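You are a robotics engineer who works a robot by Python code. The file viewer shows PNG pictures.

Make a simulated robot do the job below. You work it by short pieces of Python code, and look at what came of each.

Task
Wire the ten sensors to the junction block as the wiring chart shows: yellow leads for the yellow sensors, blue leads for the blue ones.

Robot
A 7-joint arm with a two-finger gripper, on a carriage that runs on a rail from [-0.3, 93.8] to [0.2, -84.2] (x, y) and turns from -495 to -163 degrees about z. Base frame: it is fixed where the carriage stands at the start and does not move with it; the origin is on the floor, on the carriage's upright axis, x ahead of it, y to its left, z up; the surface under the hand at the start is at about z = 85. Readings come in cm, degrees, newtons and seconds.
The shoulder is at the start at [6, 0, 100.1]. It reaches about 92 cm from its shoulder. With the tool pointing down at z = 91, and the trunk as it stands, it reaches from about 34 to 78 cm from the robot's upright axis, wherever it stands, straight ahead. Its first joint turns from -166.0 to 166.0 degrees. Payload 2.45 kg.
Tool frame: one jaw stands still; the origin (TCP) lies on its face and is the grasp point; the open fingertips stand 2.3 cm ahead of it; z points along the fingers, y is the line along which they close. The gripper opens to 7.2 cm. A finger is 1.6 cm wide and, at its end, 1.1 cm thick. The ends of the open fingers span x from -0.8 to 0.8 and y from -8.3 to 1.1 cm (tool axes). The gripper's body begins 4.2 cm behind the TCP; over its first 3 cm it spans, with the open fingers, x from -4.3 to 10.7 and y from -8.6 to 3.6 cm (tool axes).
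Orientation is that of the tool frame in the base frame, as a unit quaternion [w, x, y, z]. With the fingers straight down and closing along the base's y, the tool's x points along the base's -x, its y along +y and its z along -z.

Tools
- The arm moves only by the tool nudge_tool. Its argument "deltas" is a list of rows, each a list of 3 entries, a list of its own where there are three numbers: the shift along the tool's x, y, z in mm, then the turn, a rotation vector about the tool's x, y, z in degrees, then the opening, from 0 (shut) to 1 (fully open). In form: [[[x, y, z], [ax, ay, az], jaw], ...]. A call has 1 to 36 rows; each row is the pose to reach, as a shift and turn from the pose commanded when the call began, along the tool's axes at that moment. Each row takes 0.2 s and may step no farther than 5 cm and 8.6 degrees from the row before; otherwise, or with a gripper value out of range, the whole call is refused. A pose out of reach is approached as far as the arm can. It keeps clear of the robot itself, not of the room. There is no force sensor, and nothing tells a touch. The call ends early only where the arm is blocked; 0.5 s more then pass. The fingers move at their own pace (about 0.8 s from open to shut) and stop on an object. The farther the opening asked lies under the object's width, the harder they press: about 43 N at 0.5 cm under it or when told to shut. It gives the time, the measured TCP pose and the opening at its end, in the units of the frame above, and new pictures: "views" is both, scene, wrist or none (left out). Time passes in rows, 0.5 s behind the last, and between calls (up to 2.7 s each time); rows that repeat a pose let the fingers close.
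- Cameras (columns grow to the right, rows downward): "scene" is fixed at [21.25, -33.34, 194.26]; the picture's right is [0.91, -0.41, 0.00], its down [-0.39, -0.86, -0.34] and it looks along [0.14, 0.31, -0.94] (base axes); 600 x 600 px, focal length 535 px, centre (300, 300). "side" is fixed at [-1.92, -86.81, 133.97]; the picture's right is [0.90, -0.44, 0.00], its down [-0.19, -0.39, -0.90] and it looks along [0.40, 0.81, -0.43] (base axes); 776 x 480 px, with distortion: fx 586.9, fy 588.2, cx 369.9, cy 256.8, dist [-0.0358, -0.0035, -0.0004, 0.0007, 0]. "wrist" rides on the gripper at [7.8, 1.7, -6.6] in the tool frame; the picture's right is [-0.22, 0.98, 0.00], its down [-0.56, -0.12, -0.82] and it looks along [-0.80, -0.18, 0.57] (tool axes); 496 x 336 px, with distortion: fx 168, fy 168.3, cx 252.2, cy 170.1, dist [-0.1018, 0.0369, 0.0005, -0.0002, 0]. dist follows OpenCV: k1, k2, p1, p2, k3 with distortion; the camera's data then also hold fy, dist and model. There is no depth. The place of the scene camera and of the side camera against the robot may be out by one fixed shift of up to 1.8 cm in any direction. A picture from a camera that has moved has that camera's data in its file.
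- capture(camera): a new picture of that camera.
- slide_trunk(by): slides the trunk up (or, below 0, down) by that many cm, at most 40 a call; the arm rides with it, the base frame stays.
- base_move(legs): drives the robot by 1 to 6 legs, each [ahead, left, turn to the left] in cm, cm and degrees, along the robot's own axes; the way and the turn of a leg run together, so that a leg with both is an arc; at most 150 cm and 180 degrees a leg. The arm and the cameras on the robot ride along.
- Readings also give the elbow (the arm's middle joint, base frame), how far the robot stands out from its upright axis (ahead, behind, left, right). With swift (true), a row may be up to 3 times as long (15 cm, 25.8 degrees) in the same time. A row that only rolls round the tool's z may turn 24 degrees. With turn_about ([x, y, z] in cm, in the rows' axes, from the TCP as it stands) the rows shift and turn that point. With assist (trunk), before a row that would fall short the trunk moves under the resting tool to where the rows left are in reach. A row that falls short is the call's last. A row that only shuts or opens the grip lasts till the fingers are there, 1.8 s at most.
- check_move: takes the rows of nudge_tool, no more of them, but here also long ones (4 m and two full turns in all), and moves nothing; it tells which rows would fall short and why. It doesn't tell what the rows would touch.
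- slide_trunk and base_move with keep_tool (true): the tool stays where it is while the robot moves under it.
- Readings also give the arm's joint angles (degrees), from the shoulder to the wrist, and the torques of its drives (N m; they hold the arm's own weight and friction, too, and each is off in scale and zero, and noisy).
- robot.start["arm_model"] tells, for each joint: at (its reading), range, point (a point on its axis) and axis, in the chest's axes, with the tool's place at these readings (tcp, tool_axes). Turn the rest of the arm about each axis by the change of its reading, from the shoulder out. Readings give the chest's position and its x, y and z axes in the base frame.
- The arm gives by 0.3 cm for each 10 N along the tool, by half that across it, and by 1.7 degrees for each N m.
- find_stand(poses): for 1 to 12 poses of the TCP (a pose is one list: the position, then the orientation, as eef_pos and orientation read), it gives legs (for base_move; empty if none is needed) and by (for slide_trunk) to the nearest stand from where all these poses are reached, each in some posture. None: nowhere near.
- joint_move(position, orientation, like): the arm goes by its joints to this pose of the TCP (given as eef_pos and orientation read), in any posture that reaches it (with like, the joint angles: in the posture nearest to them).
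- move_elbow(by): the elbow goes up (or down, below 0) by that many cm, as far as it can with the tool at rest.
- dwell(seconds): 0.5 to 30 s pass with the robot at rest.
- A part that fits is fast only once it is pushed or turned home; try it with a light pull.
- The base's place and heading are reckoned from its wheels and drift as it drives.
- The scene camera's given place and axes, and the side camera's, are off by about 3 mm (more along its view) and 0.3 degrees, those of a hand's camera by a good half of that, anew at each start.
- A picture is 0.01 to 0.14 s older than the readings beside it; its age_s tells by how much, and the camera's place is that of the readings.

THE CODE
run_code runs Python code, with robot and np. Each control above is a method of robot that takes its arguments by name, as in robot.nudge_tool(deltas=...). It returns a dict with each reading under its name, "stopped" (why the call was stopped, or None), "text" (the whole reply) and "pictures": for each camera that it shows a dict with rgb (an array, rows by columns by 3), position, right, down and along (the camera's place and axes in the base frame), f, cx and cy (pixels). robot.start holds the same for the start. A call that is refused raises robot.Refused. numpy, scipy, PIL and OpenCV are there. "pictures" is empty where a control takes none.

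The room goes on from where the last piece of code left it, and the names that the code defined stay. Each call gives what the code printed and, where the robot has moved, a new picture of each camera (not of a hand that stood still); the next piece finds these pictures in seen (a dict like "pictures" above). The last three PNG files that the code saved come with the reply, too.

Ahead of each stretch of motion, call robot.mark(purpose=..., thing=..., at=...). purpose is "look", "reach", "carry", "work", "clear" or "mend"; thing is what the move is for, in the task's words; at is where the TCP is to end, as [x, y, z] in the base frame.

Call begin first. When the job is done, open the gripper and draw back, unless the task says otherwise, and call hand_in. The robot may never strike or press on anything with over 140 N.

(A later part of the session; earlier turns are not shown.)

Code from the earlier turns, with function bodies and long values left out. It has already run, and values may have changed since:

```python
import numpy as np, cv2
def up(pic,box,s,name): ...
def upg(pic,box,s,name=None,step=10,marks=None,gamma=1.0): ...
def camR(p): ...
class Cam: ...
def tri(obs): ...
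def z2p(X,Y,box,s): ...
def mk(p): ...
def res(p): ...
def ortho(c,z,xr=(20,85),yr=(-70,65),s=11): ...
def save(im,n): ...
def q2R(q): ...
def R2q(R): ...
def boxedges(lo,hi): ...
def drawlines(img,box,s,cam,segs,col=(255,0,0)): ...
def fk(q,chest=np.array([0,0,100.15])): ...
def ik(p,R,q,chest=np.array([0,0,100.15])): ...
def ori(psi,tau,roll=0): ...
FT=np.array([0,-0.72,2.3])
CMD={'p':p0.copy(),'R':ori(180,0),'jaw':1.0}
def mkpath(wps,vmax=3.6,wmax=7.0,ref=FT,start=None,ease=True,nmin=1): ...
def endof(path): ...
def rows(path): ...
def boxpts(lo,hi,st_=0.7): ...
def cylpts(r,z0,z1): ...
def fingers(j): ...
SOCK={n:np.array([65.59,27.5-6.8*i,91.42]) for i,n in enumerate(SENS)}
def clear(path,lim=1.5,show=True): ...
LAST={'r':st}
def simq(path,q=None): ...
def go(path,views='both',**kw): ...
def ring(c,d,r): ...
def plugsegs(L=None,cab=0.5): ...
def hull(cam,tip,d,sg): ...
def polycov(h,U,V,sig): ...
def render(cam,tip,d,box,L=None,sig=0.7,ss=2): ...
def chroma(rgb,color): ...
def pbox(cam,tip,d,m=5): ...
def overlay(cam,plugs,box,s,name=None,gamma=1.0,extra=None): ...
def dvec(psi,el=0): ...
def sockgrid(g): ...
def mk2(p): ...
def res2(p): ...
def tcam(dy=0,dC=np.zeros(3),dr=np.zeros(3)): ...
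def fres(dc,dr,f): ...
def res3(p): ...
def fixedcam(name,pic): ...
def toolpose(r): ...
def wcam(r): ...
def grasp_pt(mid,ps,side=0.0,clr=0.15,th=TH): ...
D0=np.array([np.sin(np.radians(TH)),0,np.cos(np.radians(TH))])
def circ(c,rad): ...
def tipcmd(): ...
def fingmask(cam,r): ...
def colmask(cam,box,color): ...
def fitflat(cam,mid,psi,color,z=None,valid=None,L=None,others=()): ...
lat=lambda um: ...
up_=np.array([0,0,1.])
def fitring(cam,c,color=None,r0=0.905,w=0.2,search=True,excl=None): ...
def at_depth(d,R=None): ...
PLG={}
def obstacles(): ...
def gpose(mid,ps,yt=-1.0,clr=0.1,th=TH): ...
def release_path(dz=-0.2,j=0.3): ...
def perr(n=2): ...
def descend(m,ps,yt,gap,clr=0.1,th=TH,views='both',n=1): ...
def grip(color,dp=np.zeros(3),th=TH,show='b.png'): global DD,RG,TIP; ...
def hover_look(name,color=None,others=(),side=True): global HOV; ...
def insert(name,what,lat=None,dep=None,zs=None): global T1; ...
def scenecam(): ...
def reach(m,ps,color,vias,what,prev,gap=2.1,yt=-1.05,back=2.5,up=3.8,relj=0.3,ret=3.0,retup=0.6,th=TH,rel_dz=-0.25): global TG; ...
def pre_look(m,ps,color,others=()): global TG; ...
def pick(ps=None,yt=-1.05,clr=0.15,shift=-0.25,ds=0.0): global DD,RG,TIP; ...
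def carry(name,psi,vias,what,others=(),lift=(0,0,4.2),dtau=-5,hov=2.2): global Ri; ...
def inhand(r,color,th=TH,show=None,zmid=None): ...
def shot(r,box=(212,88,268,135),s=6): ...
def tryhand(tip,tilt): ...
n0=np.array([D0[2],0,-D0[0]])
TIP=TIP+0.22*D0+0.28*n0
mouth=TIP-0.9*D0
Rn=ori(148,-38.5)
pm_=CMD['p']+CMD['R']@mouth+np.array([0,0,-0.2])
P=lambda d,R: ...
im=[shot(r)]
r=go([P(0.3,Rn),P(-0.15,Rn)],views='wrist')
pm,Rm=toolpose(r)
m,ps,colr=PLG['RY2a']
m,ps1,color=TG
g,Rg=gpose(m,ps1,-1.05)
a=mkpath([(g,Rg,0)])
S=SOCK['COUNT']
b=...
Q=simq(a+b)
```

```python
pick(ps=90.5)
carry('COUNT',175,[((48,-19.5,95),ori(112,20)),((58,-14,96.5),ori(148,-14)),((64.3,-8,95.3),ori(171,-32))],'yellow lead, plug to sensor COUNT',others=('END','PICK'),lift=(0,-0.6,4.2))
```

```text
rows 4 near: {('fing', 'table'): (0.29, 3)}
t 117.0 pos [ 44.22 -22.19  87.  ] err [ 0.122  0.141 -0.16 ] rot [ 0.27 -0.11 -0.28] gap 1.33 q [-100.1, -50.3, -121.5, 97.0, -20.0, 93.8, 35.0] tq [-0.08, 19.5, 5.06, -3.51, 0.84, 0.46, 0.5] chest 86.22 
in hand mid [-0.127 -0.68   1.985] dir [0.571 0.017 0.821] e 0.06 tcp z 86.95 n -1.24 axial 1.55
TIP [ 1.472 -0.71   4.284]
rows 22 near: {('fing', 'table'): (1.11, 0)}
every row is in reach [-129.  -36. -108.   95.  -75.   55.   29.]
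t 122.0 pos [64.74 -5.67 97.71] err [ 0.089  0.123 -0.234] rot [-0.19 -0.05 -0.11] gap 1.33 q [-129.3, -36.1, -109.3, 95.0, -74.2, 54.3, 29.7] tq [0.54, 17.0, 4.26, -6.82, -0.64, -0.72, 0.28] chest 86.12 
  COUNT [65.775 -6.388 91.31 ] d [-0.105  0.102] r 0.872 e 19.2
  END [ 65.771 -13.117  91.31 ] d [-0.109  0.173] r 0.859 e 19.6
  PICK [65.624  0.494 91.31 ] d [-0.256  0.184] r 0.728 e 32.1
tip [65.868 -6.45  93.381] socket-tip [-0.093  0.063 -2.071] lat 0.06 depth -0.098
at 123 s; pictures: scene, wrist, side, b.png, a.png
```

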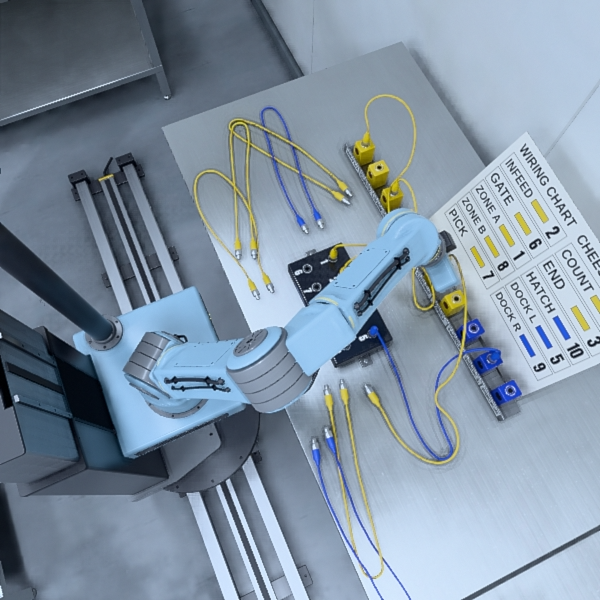

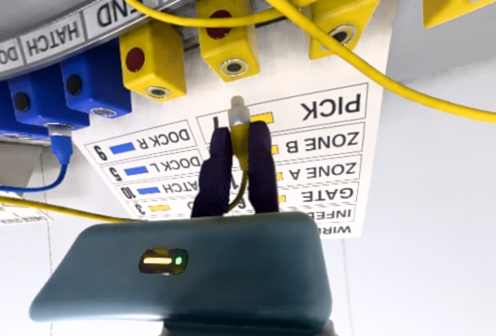

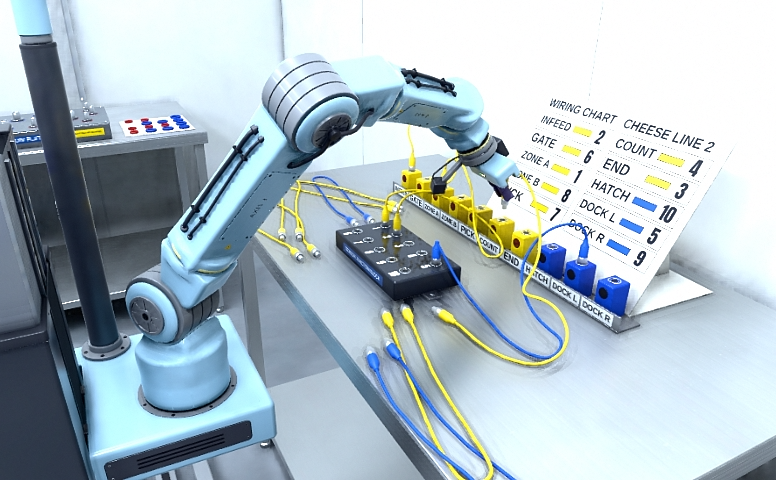

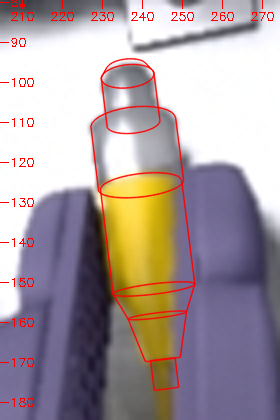

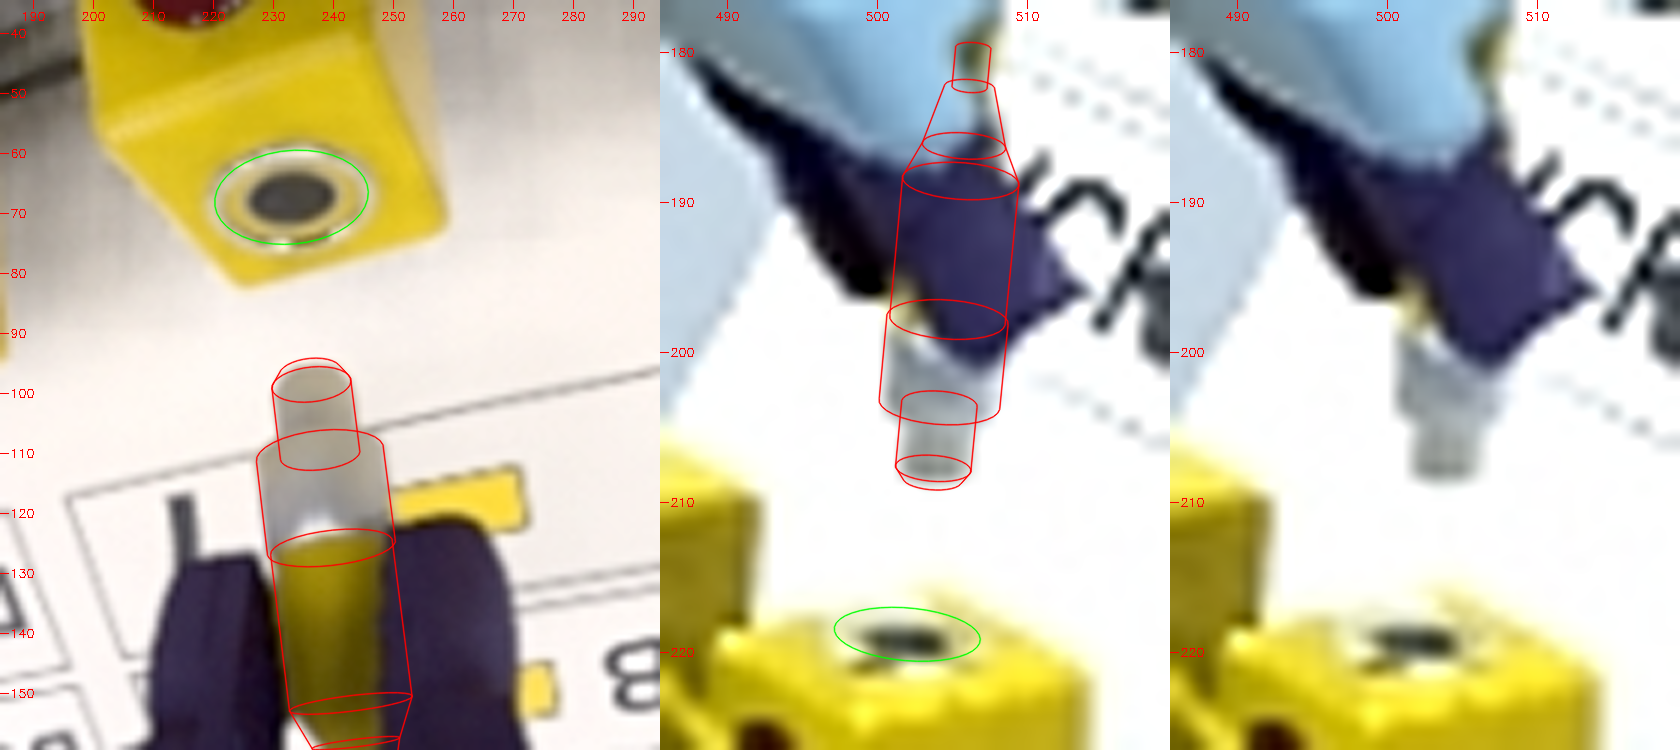

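```python
insert('COUNT','yellow lead at COUNT')
csn=scenecam();m,ps,e=fitflat(csn,csn.onz((372,396),85.64),95,'y');print(m,ps,e);PLG['RY2b']=(m,ps,'y')
overlay(csn,[(m+2.8*dvec(ps),dvec(ps))],(310,330,480,480),4,'b.png')
```

```text
corr lat 0.06 dep -0.10 dz -2.07
t 124.1 pos [64.62 -5.65 95.33] err [0.061 0.074 0.007] rot [-0.24 -0.3   0.  ] gap 1.33 q [-129.8, -36.9, -111.0, 98.0, -76.8, 50.9, 34.6] tq [0.19, 15.4, 2.73, -4.67, -0.35, -0.42, 0.25] chest 86.13 
depth 0.31
t 125.5 pos [64.55 -5.63 94.63] err [-0.009  0.094  0.507] rot [-0.36 -0.66 -0.03] gap 1.33 q [-130.0, -37.1, -111.6, 99.0, -78.0, 49.5, 36.3] tq [-0.82, 11.42, 1.36, -0.51, 0.61, 0.39, 0.41] chest 86.13 
depth 1.04
t 126.3 pos [64.62 -5.57 94.78] err [ 0.061  0.154 -0.293] rot [ 0.15  0.3  -0.  ] gap 1.33 q [-130.0, -37.4, -111.2, 98.2, -76.9, 50.9, 34.6] tq [1.07, 19.53, 5.79, -9.43, -0.96, -1.33, 0.28] chest 85.98 
depth 0.91
[ 41.143 -23.206  85.64 ] 110.05899873739908 0.4325464844288619
at 126 s; pictures: scene, wrist, side, a.png, b.png
```

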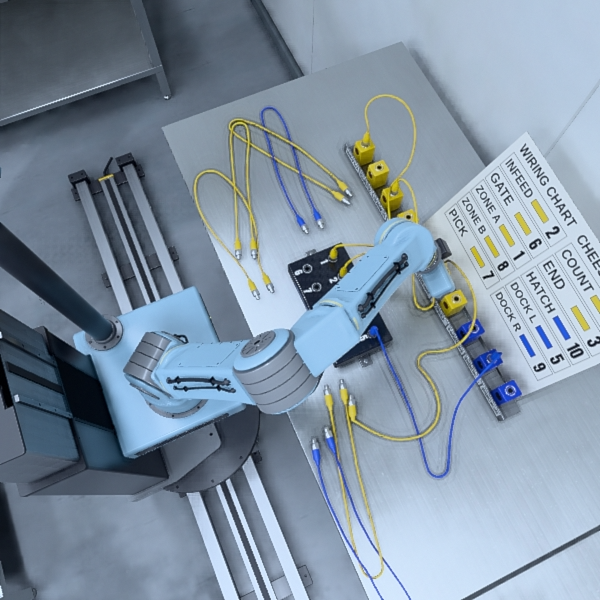

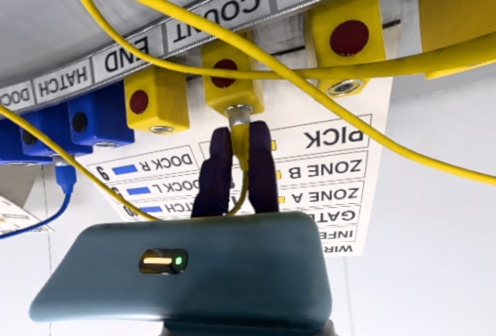

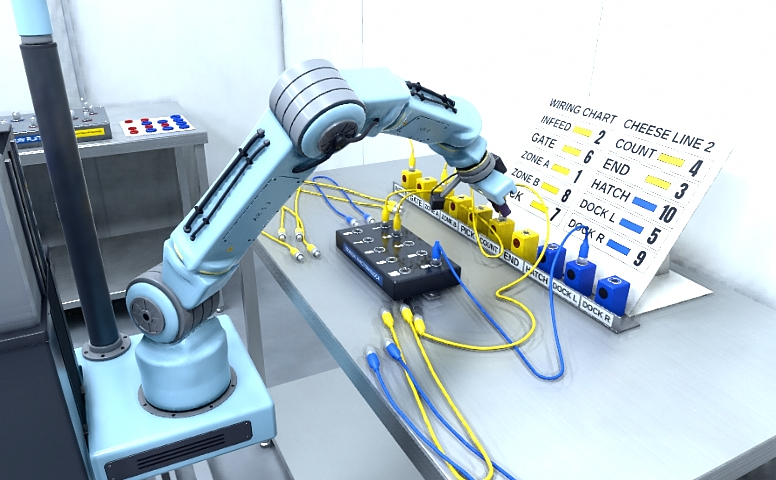

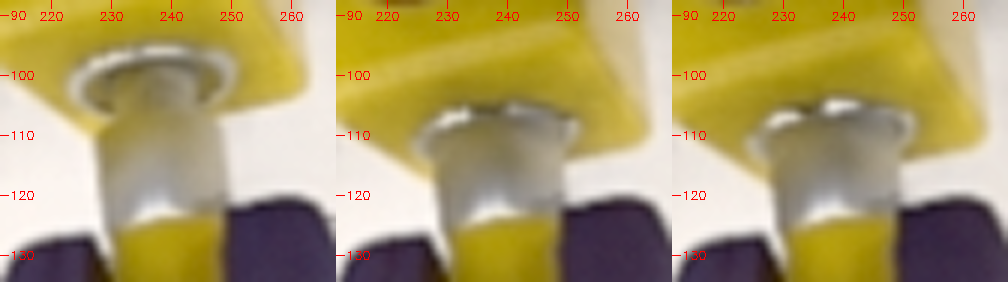

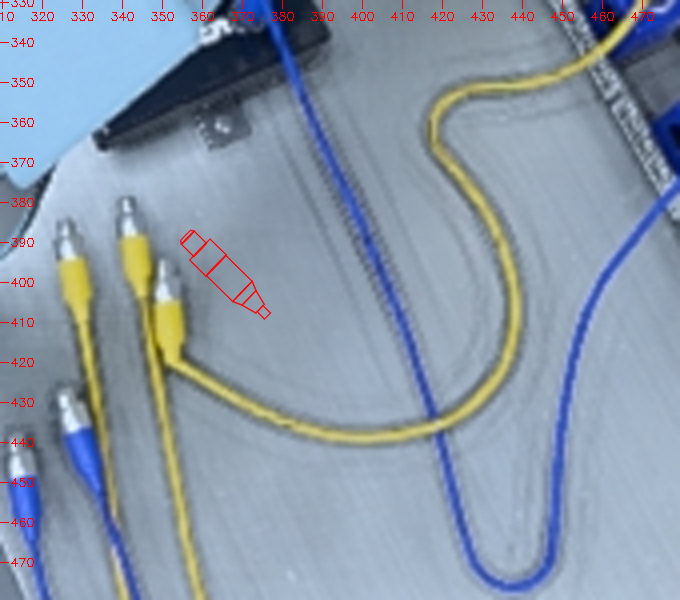

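```python
m,ps,e=fitflat(csn,csn.onz((351.5,409),85.64),68,'y');print(m,ps,e)
reach(m,68,'y',[((56,-11,98.5),ori(150,-8)),((41,-23,95),ori(92,36))],'third yellow lead, second plug','yellow lead, plug in COUNT',gap=2.15,back=3.0)
```

```text
[ 37.393 -24.025  85.64 ] 53.5257513406989 0.43162480281241683
rows 22 near: {}
every row is in reach [ -82.  -41. -122.  104.   -8.   88.   37.]
t 127.1 pos [64.63 -5.23 94.74] err [ 0.041  0.145 -0.083] rot [-0.09 -0.2  -0.08] gap 2.16 q [-130.4, -37.2, -111.4, 98.5, -77.4, 50.5, 35.6] tq [0.15, 17.23, 3.86, -6.56, -0.6, -0.62, 0.37] chest 86.02 
t 132.4 pos [ 36.8  -28.45  90.63] err [ 0.113  0.126 -0.145] rot [-0.19 -0.12  0.22] gap 2.16 q [-82.0, -41.3, -121.6, 103.9, -8.0, 87.4, 37.5] tq [0.59, 16.2, 4.39, -4.44, 0.93, 0.44, 0.46] chest 86.32 
plug [ 37.512 -23.874  85.7  ] 54.4 e 0.25 moved [0.119 0.151]
at 132 s; pictures: scene, wrist, side, a.png
```

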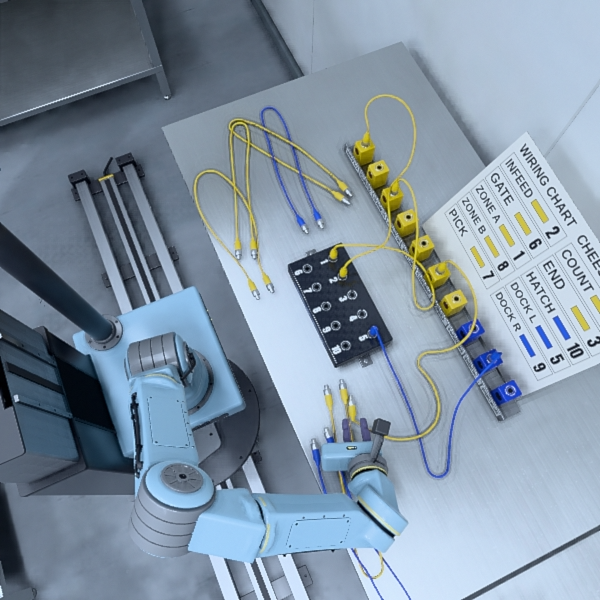

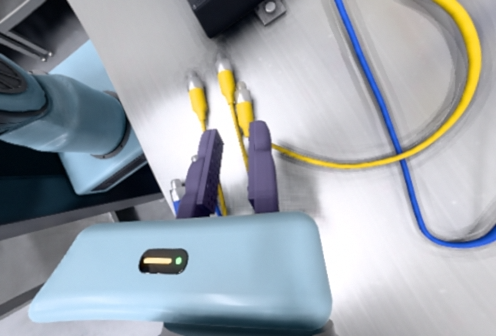

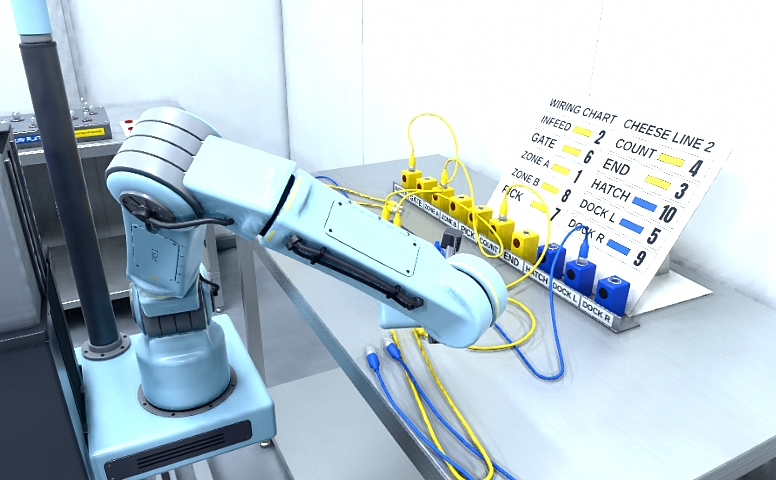

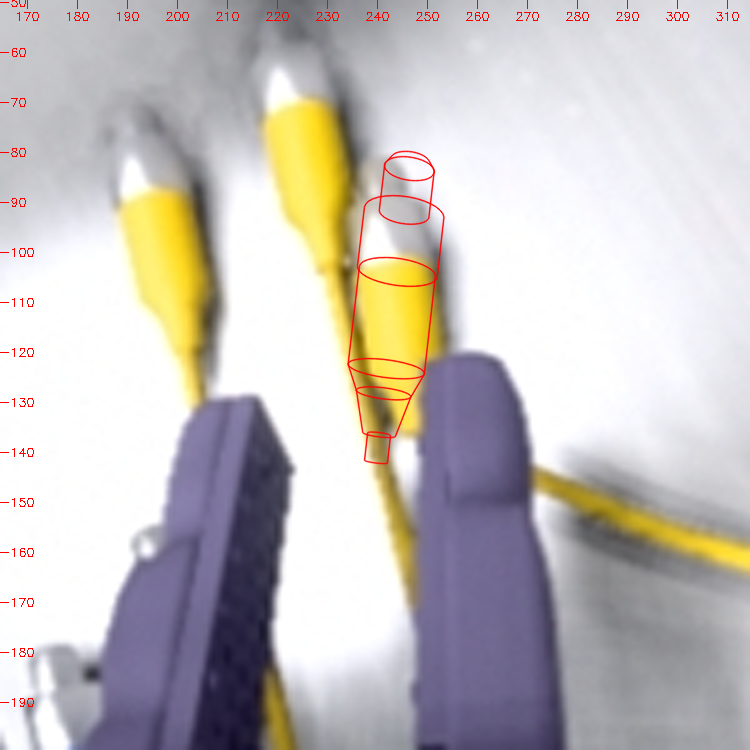

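```python
cw=wcam(LAST['r'])
def manual(cam,tipuv,bootuv,z=85.7):
    tp=cam.onz(tipuv,z);bt=cam.onz(bootuv,z);d=(tp-bt);L=np.linalg.norm(d);d/=L;print('len',round(L,2))
    return (tp+bt)/2-0.25*d,np.degrees(np.arctan2(d[1],d[0]))%360
m,ps=manual(cw,(240.3,82.5),(246.8,136));print(m,ps)
overlay(cw,[(m+2.8*dvec(ps),dvec(ps))],(215,65,275,150),5,'b.png')
J=CMD['jaw'];gap=2.15;g,Rg=gpose(m,ps,-(gap-0.82),0.15);g=g-perr(2);y=Rg[:,1];h=dvec(ps)
a=mkpath([(g+2.2*up_-0.3*h,Rg,J),(g+0.95*up_,Rg,J)],vmax=2.0)
a+=mkpath([(g+0.95*up_+1.5*y,Rg,J),(g+0.4*up_+1.95*y+0.1*h,Rg,J),(g+1.9*y+0.1*h,Rg,J)],vmax=0.7,start=endof(a));clear(a,0.5)
r=go(a,views='wrist');cw=wcam(r);vm=fingmask(cw,r);pm,Rm=toolpose(r)
m,ps_,e=fitflat(cw,m+1.8*y,ps,'y',valid=vm,z=85.7);print(m,ps_,e,'in tool',Rm.T@(m-pm),(Rm.T@(m-pm))@D0)
overlay(cw,[(m+2.8*dvec(ps_),dvec(ps_))],(170,60,290,200),5,'a.png')
```

```text
len 5.08
[ 37.567 -23.906  85.7  ] 67.879996989564
rows 10 near: {('fing', 'table'): (0.25, 9)}
t 134.9 pos [ 39.97 -26.28  87.07] err [-0.004  0.231 -0.059] rot [-0.21 -0.19  0.12] gap 2.16 q [-88.0, -44.1, -124.3, 105.9, -4.1, 78.5, 40.3] tq [-0.73, 17.26, 4.46, -4.31, 0.79, 0.35, 0.5] chest 86.27 
[ 39.375 -24.92   85.7  ] 55.689463348504574 0.17598422572056163 in tool [-0.501 -1.114  1.689] 1.0967820779367987
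at 135 s; pictures: scene, wrist, side, b.png, a.png
```

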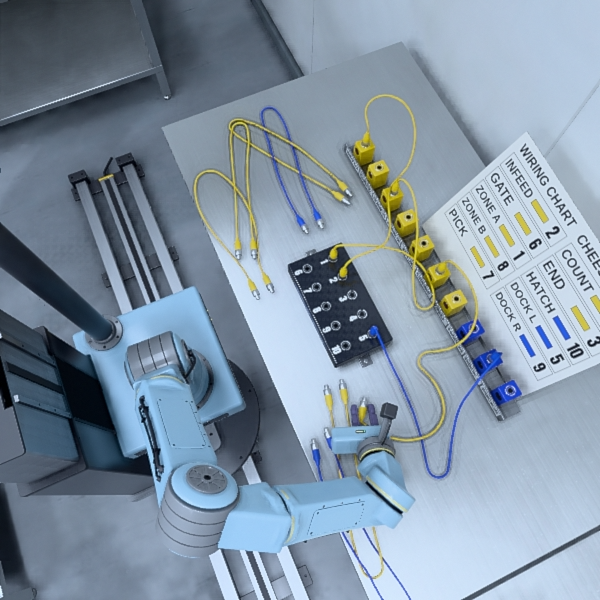

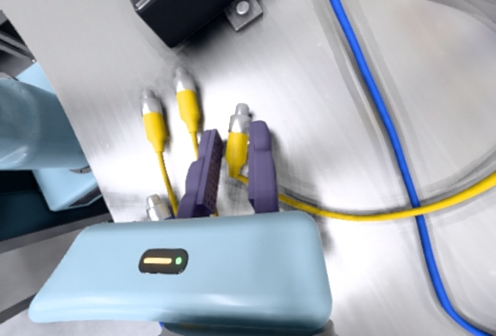

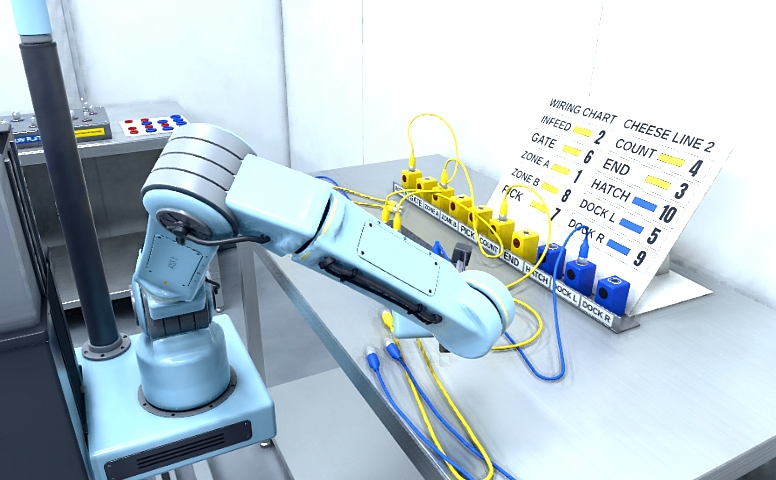

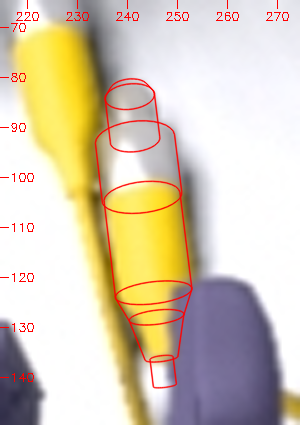

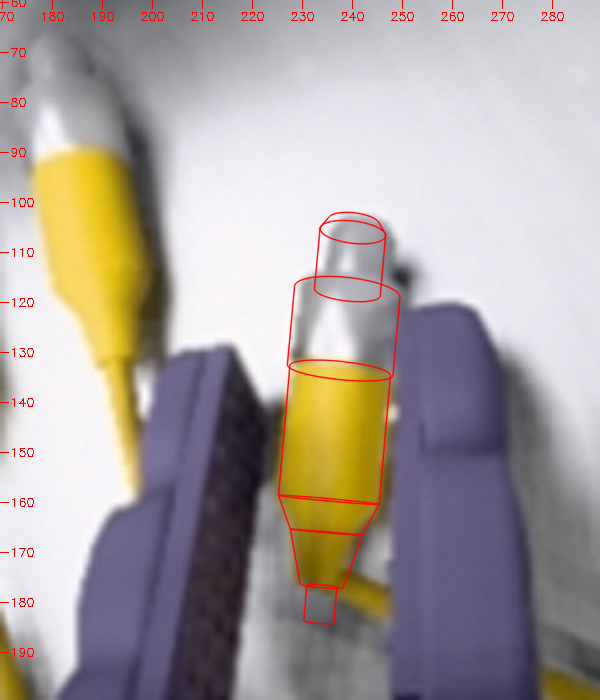

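```python
pc=CMD['p']-0.5*h-0.15*y;Rg=CMD['R'];J=CMD['jaw']
r=go([(pc+0.1*up_,Rg,J),(pc,Rg,J*0.8),(pc,Rg,0),(pc,Rg,0)],views='wrist');RG=r
TIP,DD=inhand(r,'y',show='b.png');print(TIP);assert 1.25<r['finger_gap']<1.47 and 1.2<(TIP-2.8*DD)@D0<2.2
carry('4',178,[((46,-19.5,95.5),ori(98,22)),((52,-12,96),ori(140,-12)),((49.3,-8,93.8),ori(172,-31))],'yellow lead, plug to port 4',others=('3','9'))
```

```text
t 136.1 pos [ 39.72 -26.92  87.07] err [ 0.074 -0.002 -0.059] rot [-0.21 -0.19  0.12] gap 1.33 q [-87.6, -44.2, -124.3, 105.5, -4.8, 79.2, 40.0] tq [0.18, 18.04, 4.23, -4.27, 0.8, 0.38, 0.41] chest 86.27 
in hand mid [-0.16  -0.828  2.144] dir [ 0.573 -0.088  0.815] e 0.05 tcp z 87.08 n -1.36 axial 1.66
[ 1.449 -0.71   4.435]
rows 24 near: {('fing', 'table'): (1.12, 0)}
every row is in reach [-78. -17. -78. 129. -48.  27.  24.]
t 141.4 pos [46.24 -6.86 95.43] err [-0.08   0.149  0.042] rot [0.01 0.31 0.08] gap 0.01 q [-78.1, -17.3, -77.2, 129.1, -48.6, 27.9, 24.7] tq [-0.42, 4.06, 0.97, -6.73, -0.24, -0.79, 0.28] chest 86.16 
  4 [47.699 -7.727 88.7  ] d [ 0.039 -0.037] r 0.908 e 18.7
  3 [47.696 -3.089 88.7  ] d [0.036 0.001] r 0.904 e 19.5
  9 [41.589 -7.709 88.7  ] d [-0.071 -0.019] r 0.905 e 11.1
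tip [47.552 -7.685 90.922] socket-tip [ 0.147 -0.042 -2.222] lat -0.033 depth 0.149
at 141 s; pictures: scene, wrist, side, b.png, a.png
```

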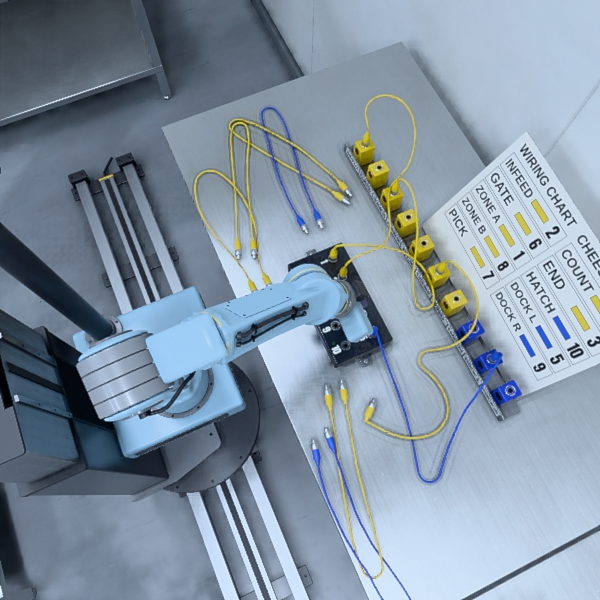

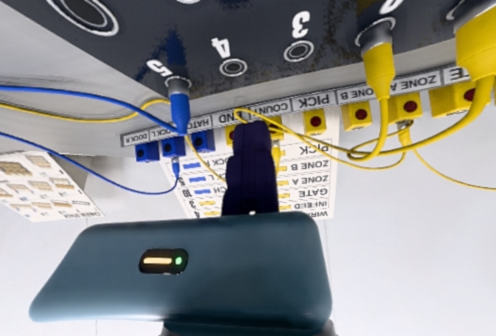

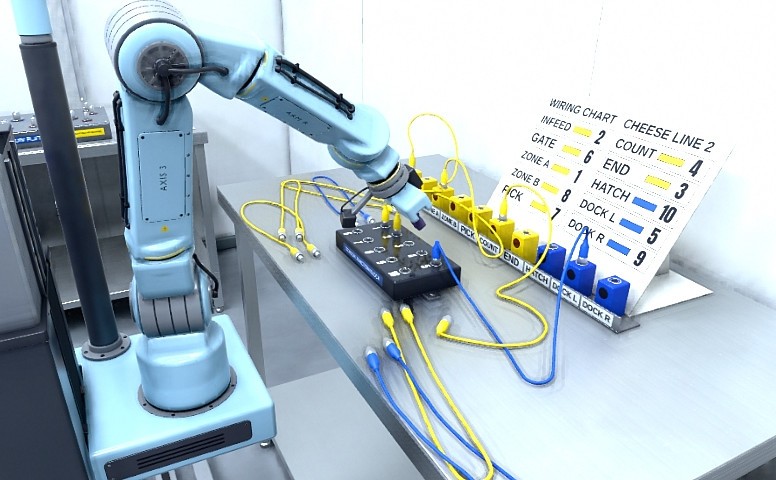

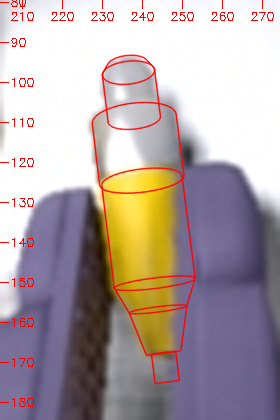

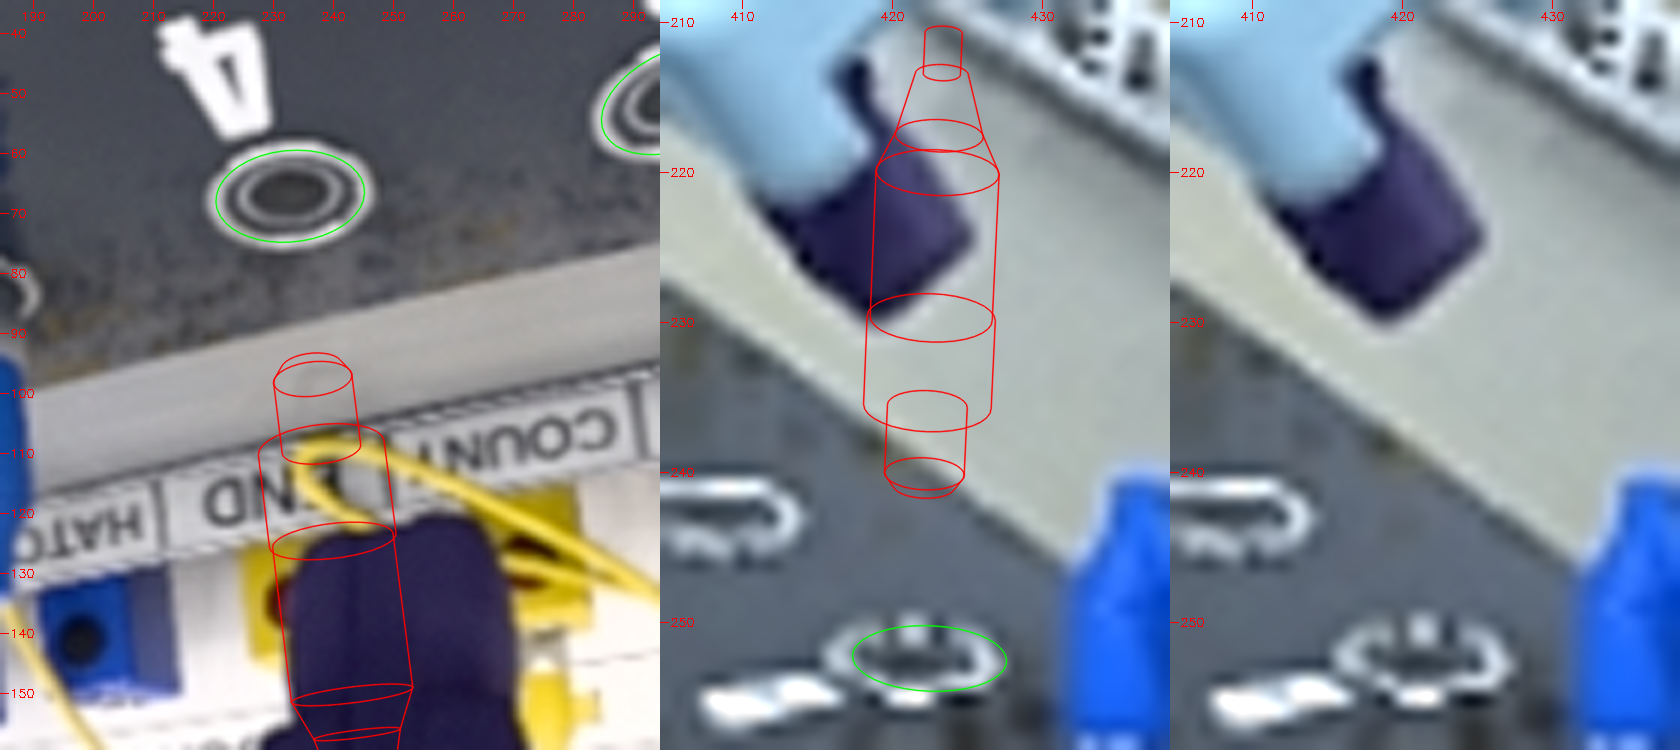

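```python
csn=scenecam();m,ps=manual(csn,(373.3,398.5),(366,421.5));m,ps,e=fitflat(csn,m,ps,'y');print(m,ps,e)
overlay(csn,[(m+2.8*dvec(ps),dvec(ps))],(330,375,420,450),6,'b.png')
J=2.3/7.2;g,Rg=gpose(m,ps,-1.15);pre=g-2.5*dvec(ps)+3.8*up_;f0=CMD['p']+CMD['R']@FT
a=mkpath([(f0+np.array([-2,-1,3]),ori(168,-27),0.2),((42,-19,98),ori(110,8),J),((39,-27,94),ori(ps+14,42),J),(pre,Rg,J)])
o=clear(a);t=robot.check_move(deltas=rows(a))['text'];print(t,simq(a)[-1].round(0));assert 'every' in t
robot.mark(purpose='mend',thing='third yellow lead, slipped plug: grip anew',at=[float(v) for v in g-Rg@FT])
go(a);pre_look(m,ps,'y')
```

```text
len 4.8
[ 40.666 -25.585  85.64 ] 43.56554178388641 0.18922504992085282
rows 26 near: {}
every row is in reach [ -76.  -37. -120.  112.   13.   63.   52.]
t 147.0 pos [ 38.66 -29.07  90.71] err [ 0.088  0.094 -0.065] rot [-0.06  0.35  0.02] gap 2.28 q [-75.4, -37.6, -118.1, 112.5, 11.5, 62.1, 53.5] tq [0.3, 15.63, 4.3, -4.8, 0.59, 0.37, 0.45] chest 86.16 
plug [ 40.635 -25.674  85.7  ] 41.8 e 0.05 moved [-0.031 -0.088]
at 147 s; pictures: scene, wrist, side, b.png, a.png
```

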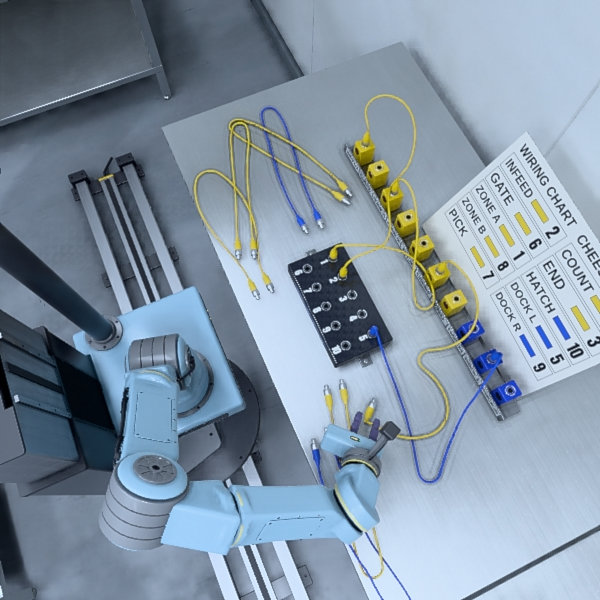

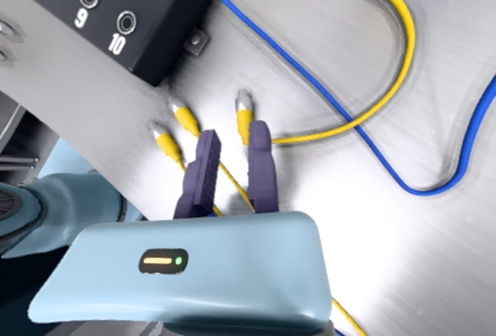

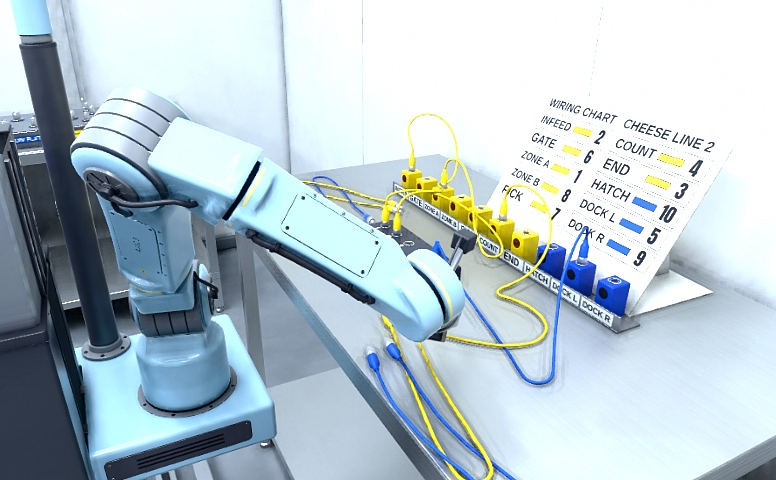

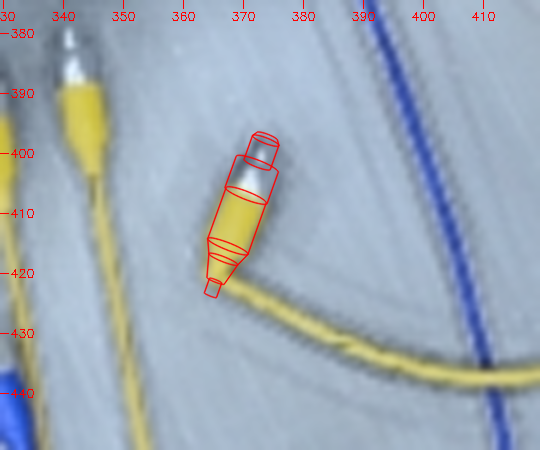

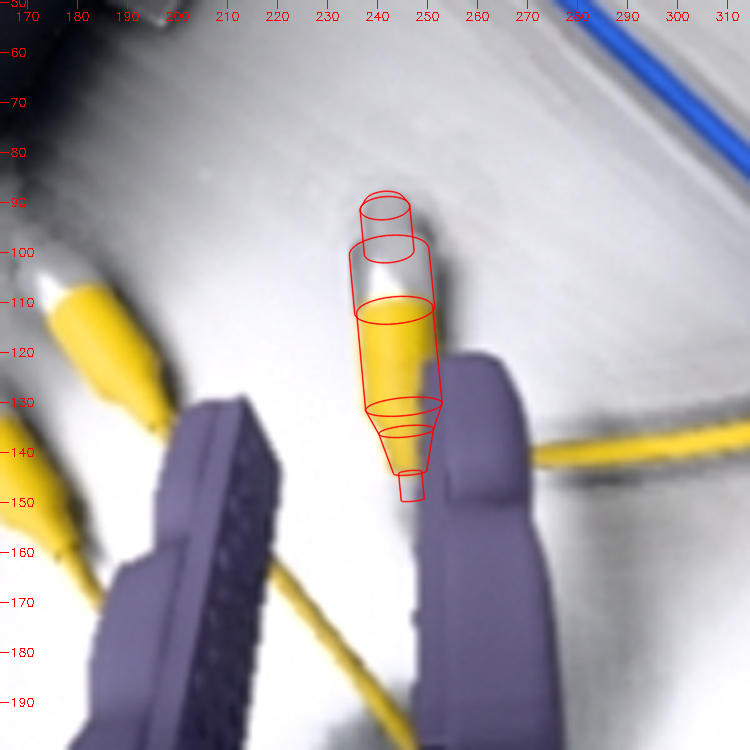

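```python
def pick(ps=None,yt=-1.05,clr=-0.02,shift=-0.25,ds=0.0):
    global TIP,DD,RG
    m,ps1,color=TG;ps=ps1 if ps is None else ps;J=CMD['jaw']
    g,Rg=gpose(m,ps,yt,clr);g=g-perr(2)-ds*dvec(ps)
    a=mkpath([(g+np.array([0,0,1.7])-0.3*dvec(ps),Rg,J),(g+np.array([0,0,0.15]),Rg,J)],vmax=2.0);o=clear(a,0.5)
    assert all(v[0]>-0.1 for v in o.values())
    pc=a[-1][0]+shift*Rg[:,1]-np.array([0,0,0.15])
    r=go(a+[(pc+np.array([0,0,0.1]),Rg,J),(pc,Rg,J*0.8),(pc,Rg,0),(pc,Rg,0)],views='wrist');RG=r
    TIP,DD=inhand(r,color,show='b.png');print('TIP',TIP)
    assert 1.25<r['finger_gap']<1.47 and 1.1<(TIP-2.8*DD)@D0<2.2
pick(yt=-1.1,shift=-0.3)
R_=CMD['R'];robot.mark(purpose='carry',thing='yellow lead, plug to port 4',at=[46.3,-7.0,92.2])
a=mkpath([(tipcmd()+np.array([0.3,0.3,3.0]),R_,0)],ref=TIP,vmax=1.5);r=go(a,views='wrist');cw=wcam(r);pm,Rm=toolpose(r)
overlay(cw,[(pm+Rm@TIP,Rm@DD)],(195,80,305,205),6,'a.png')
```

```text
rows 4 near: {('fing', 'table'): (0.17, 3)}
t 149.2 pos [ 40.06 -27.15  87.02] err [-0.042  0.176  0.124] rot [ 0.13 -0.22  0.2 ] gap 1.33 q [-78.3, -40.9, -119.0, 117.0, 16.4, 51.5, 54.0] tq [-0.68, 13.95, 2.62, -1.47, -0.02, -0.11, 0.38] chest 86.16 
in hand mid [-0.174 -0.896  1.957] dir [ 0.566 -0.102  0.818] e 0.06 tcp z 86.97 n -1.26 axial 1.5
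TIP [ 1.419 -0.71   4.26 ]
t 150.5 pos [ 40.47 -26.99  89.85] err [ 0.068  0.036 -0.046] rot [ 0.08 -0.08  0.19] gap 1.33 q [-78.1, -37.1, -118.4, 115.6, 17.2, 55.6, 54.2] tq [0.44, 14.95, 3.99, -4.42, 0.69, 0.36, 0.38] chest 86.17
at 150 s; pictures: scene, wrist, side, b.png, a.png
```

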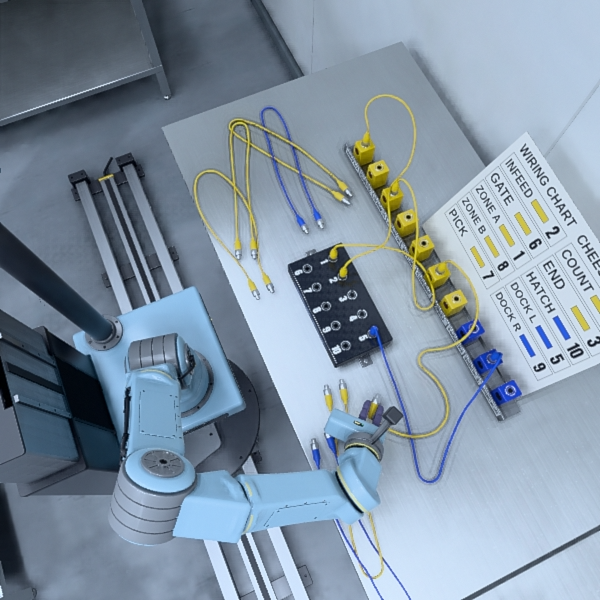

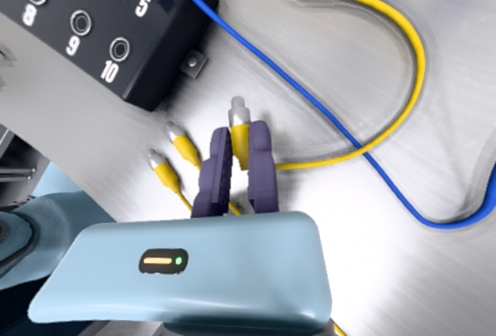

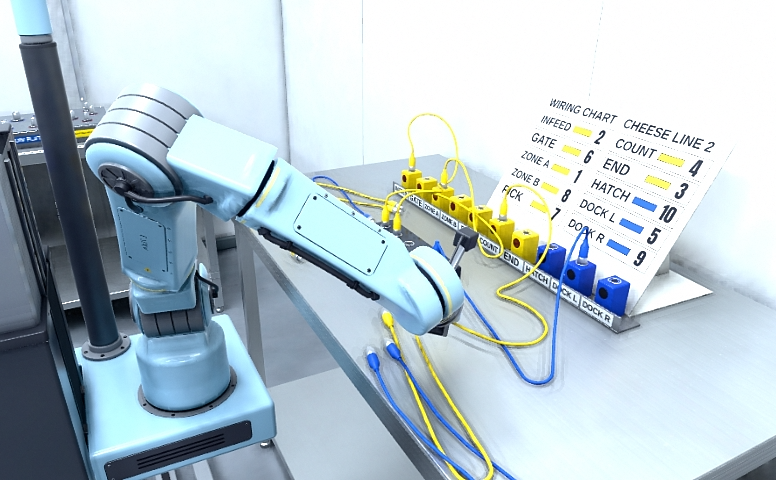

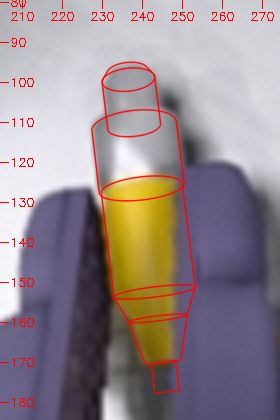

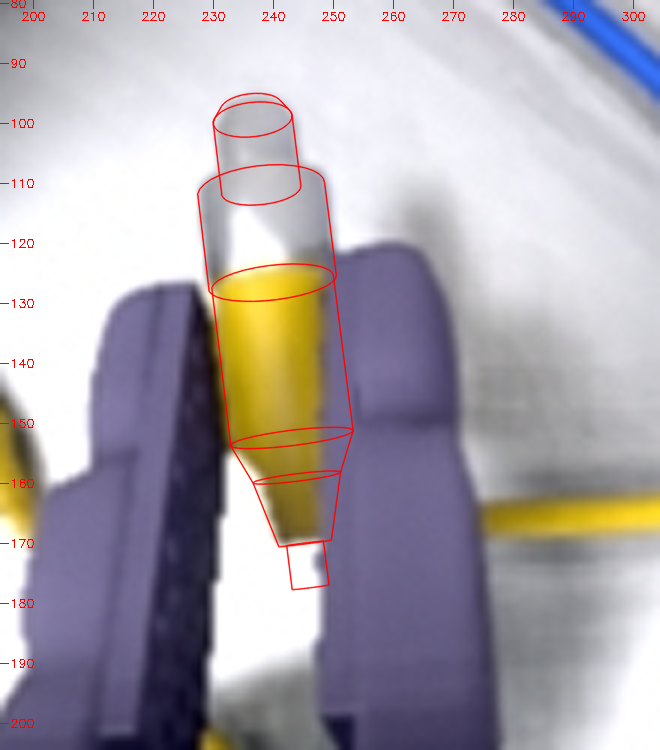

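```python
TIP=TIP+0.1*n0
carry('4',170,[((48,-19,96),ori(85,22)),((52,-12,96.5),ori(132,-12)),((49.3,-8,93.8),ori(164,-31))],'yellow lead, plug to port 4',others=('3','9'),lift=(1,1,3))
```

```text
rows 26 near: {}
every row is in reach [-78. -11. -79. 129. -47.  26.  33.]
t 156.1 pos [46.6  -6.68 95.12] err [-0.016  0.185 -0.074] rot [0.04 0.2  0.02] gap 1.33 q [-78.9, -12.5, -78.8, 129.2, -50.1, 27.1, 35.2] tq [0.16, 2.11, -0.07, -6.94, -0.29, -0.68, 0.26] chest 86.17 
  4 [47.714 -7.646 88.7  ] d [0.054 0.044] r 0.905 e 20.1
  3 [47.722 -3.008 88.7  ] d [0.062 0.082] r 0.907 e 22.6
  9 [41.696 -7.677 88.7  ] d [0.036 0.013] r 0.871 e 23.3
tip [47.624 -7.556 90.781] socket-tip [ 0.09  -0.09  -2.081] lat -0.075 depth 0.104
at 157 s; pictures: scene, wrist, side, a.png
```

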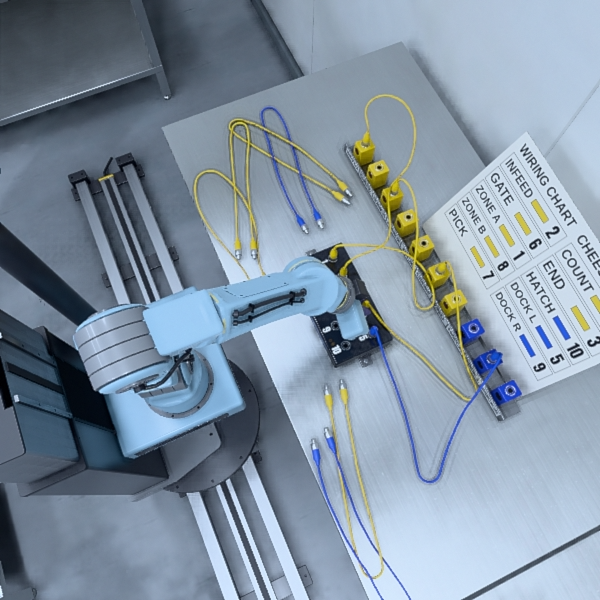

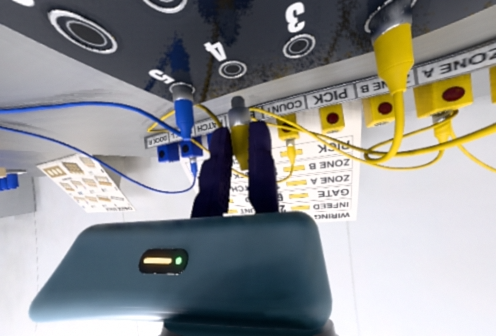

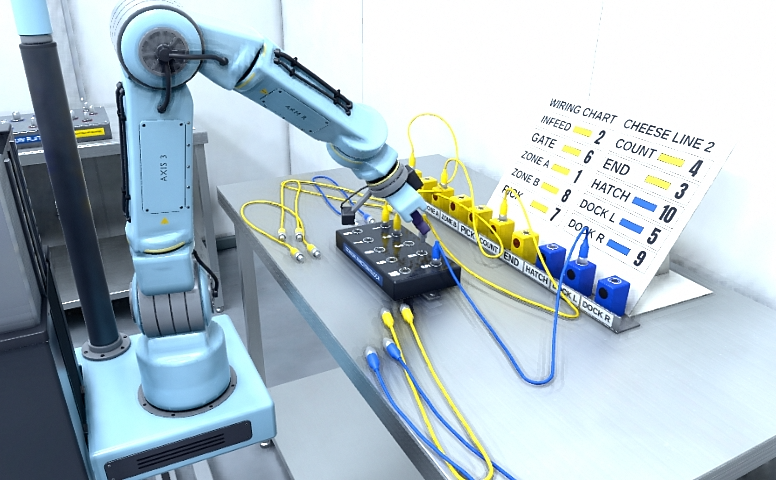

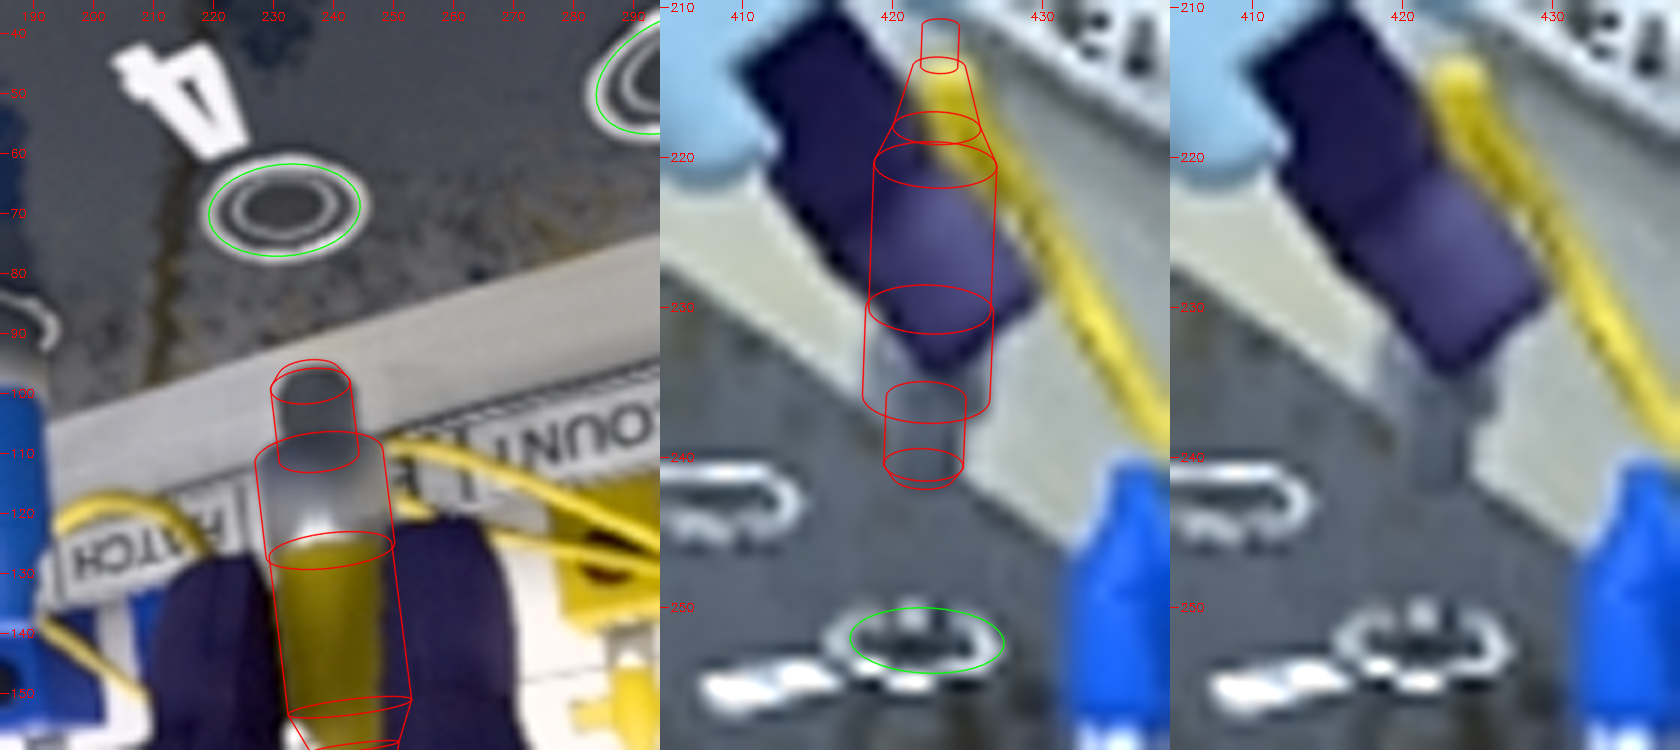

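```python
TIP=TIP-0.16*n0
insert('4','yellow lead at port 4')
csn=scenecam();save(ortho(csn,85.6,xr=(22,74),yr=(-62,5),s=16),'b.png')
for n in ('RY3a','RY3b','RB2a','RB2b'):
    m,ps,colr=PLG[n];m,ps,e=fitflat(csn,m,ps,colr);print(n,m,round(ps,1),round(e,2));PLG[n]=(m,ps,colr)
```

```text
corr lat -0.08 dep -0.06 dz -2.08
t 158.1 pos [46.55 -6.68 92.64] err [0.001 0.25  0.076] rot [0.02 0.06 0.02] gap 1.33 q [-88.5, -9.5, -91.2, 132.1, -49.4, 19.7, 38.7] tq [-0.07, 3.36, 0.5, -5.24, -0.21, -0.46, 0.27] chest 86.19 
depth 0.35
t 159.1 pos [46.59 -6.7  91.84] err [0.041 0.23  0.476] rot [-0.6  -0.36 -0.04] gap 1.33 q [-93.9, -8.0, -97.5, 132.9, -50.7, 16.9, 41.4] tq [-0.73, 0.65, -1.34, 1.59, 0.14, 0.37, 0.26] chest 86.17 
depth 1.06
t 159.9 pos [46.62 -6.74 91.88] err [ 0.071  0.19  -0.434] rot [0.02 0.06 0.02] gap 1.33 q [-90.8, -9.0, -93.9, 132.6, -49.5, 18.5, 39.4] tq [-0.17, 4.14, 0.59, -9.12, -0.46, -1.05, 0.18] chest 86.12 
depth 1.02
RY3a [ 37.544 -20.273  85.64 ] 73.4 0.13
RY3b [ 34.268 -20.043  85.64 ] 74.1 0.12
RB2a [ 31.014 -27.657  85.64 ] 84.8 0.09
RB2b [ 27.503 -28.568  85.64 ] 75.5 0.13
at 160 s; pictures: scene, wrist, side, a.png, b.png
```

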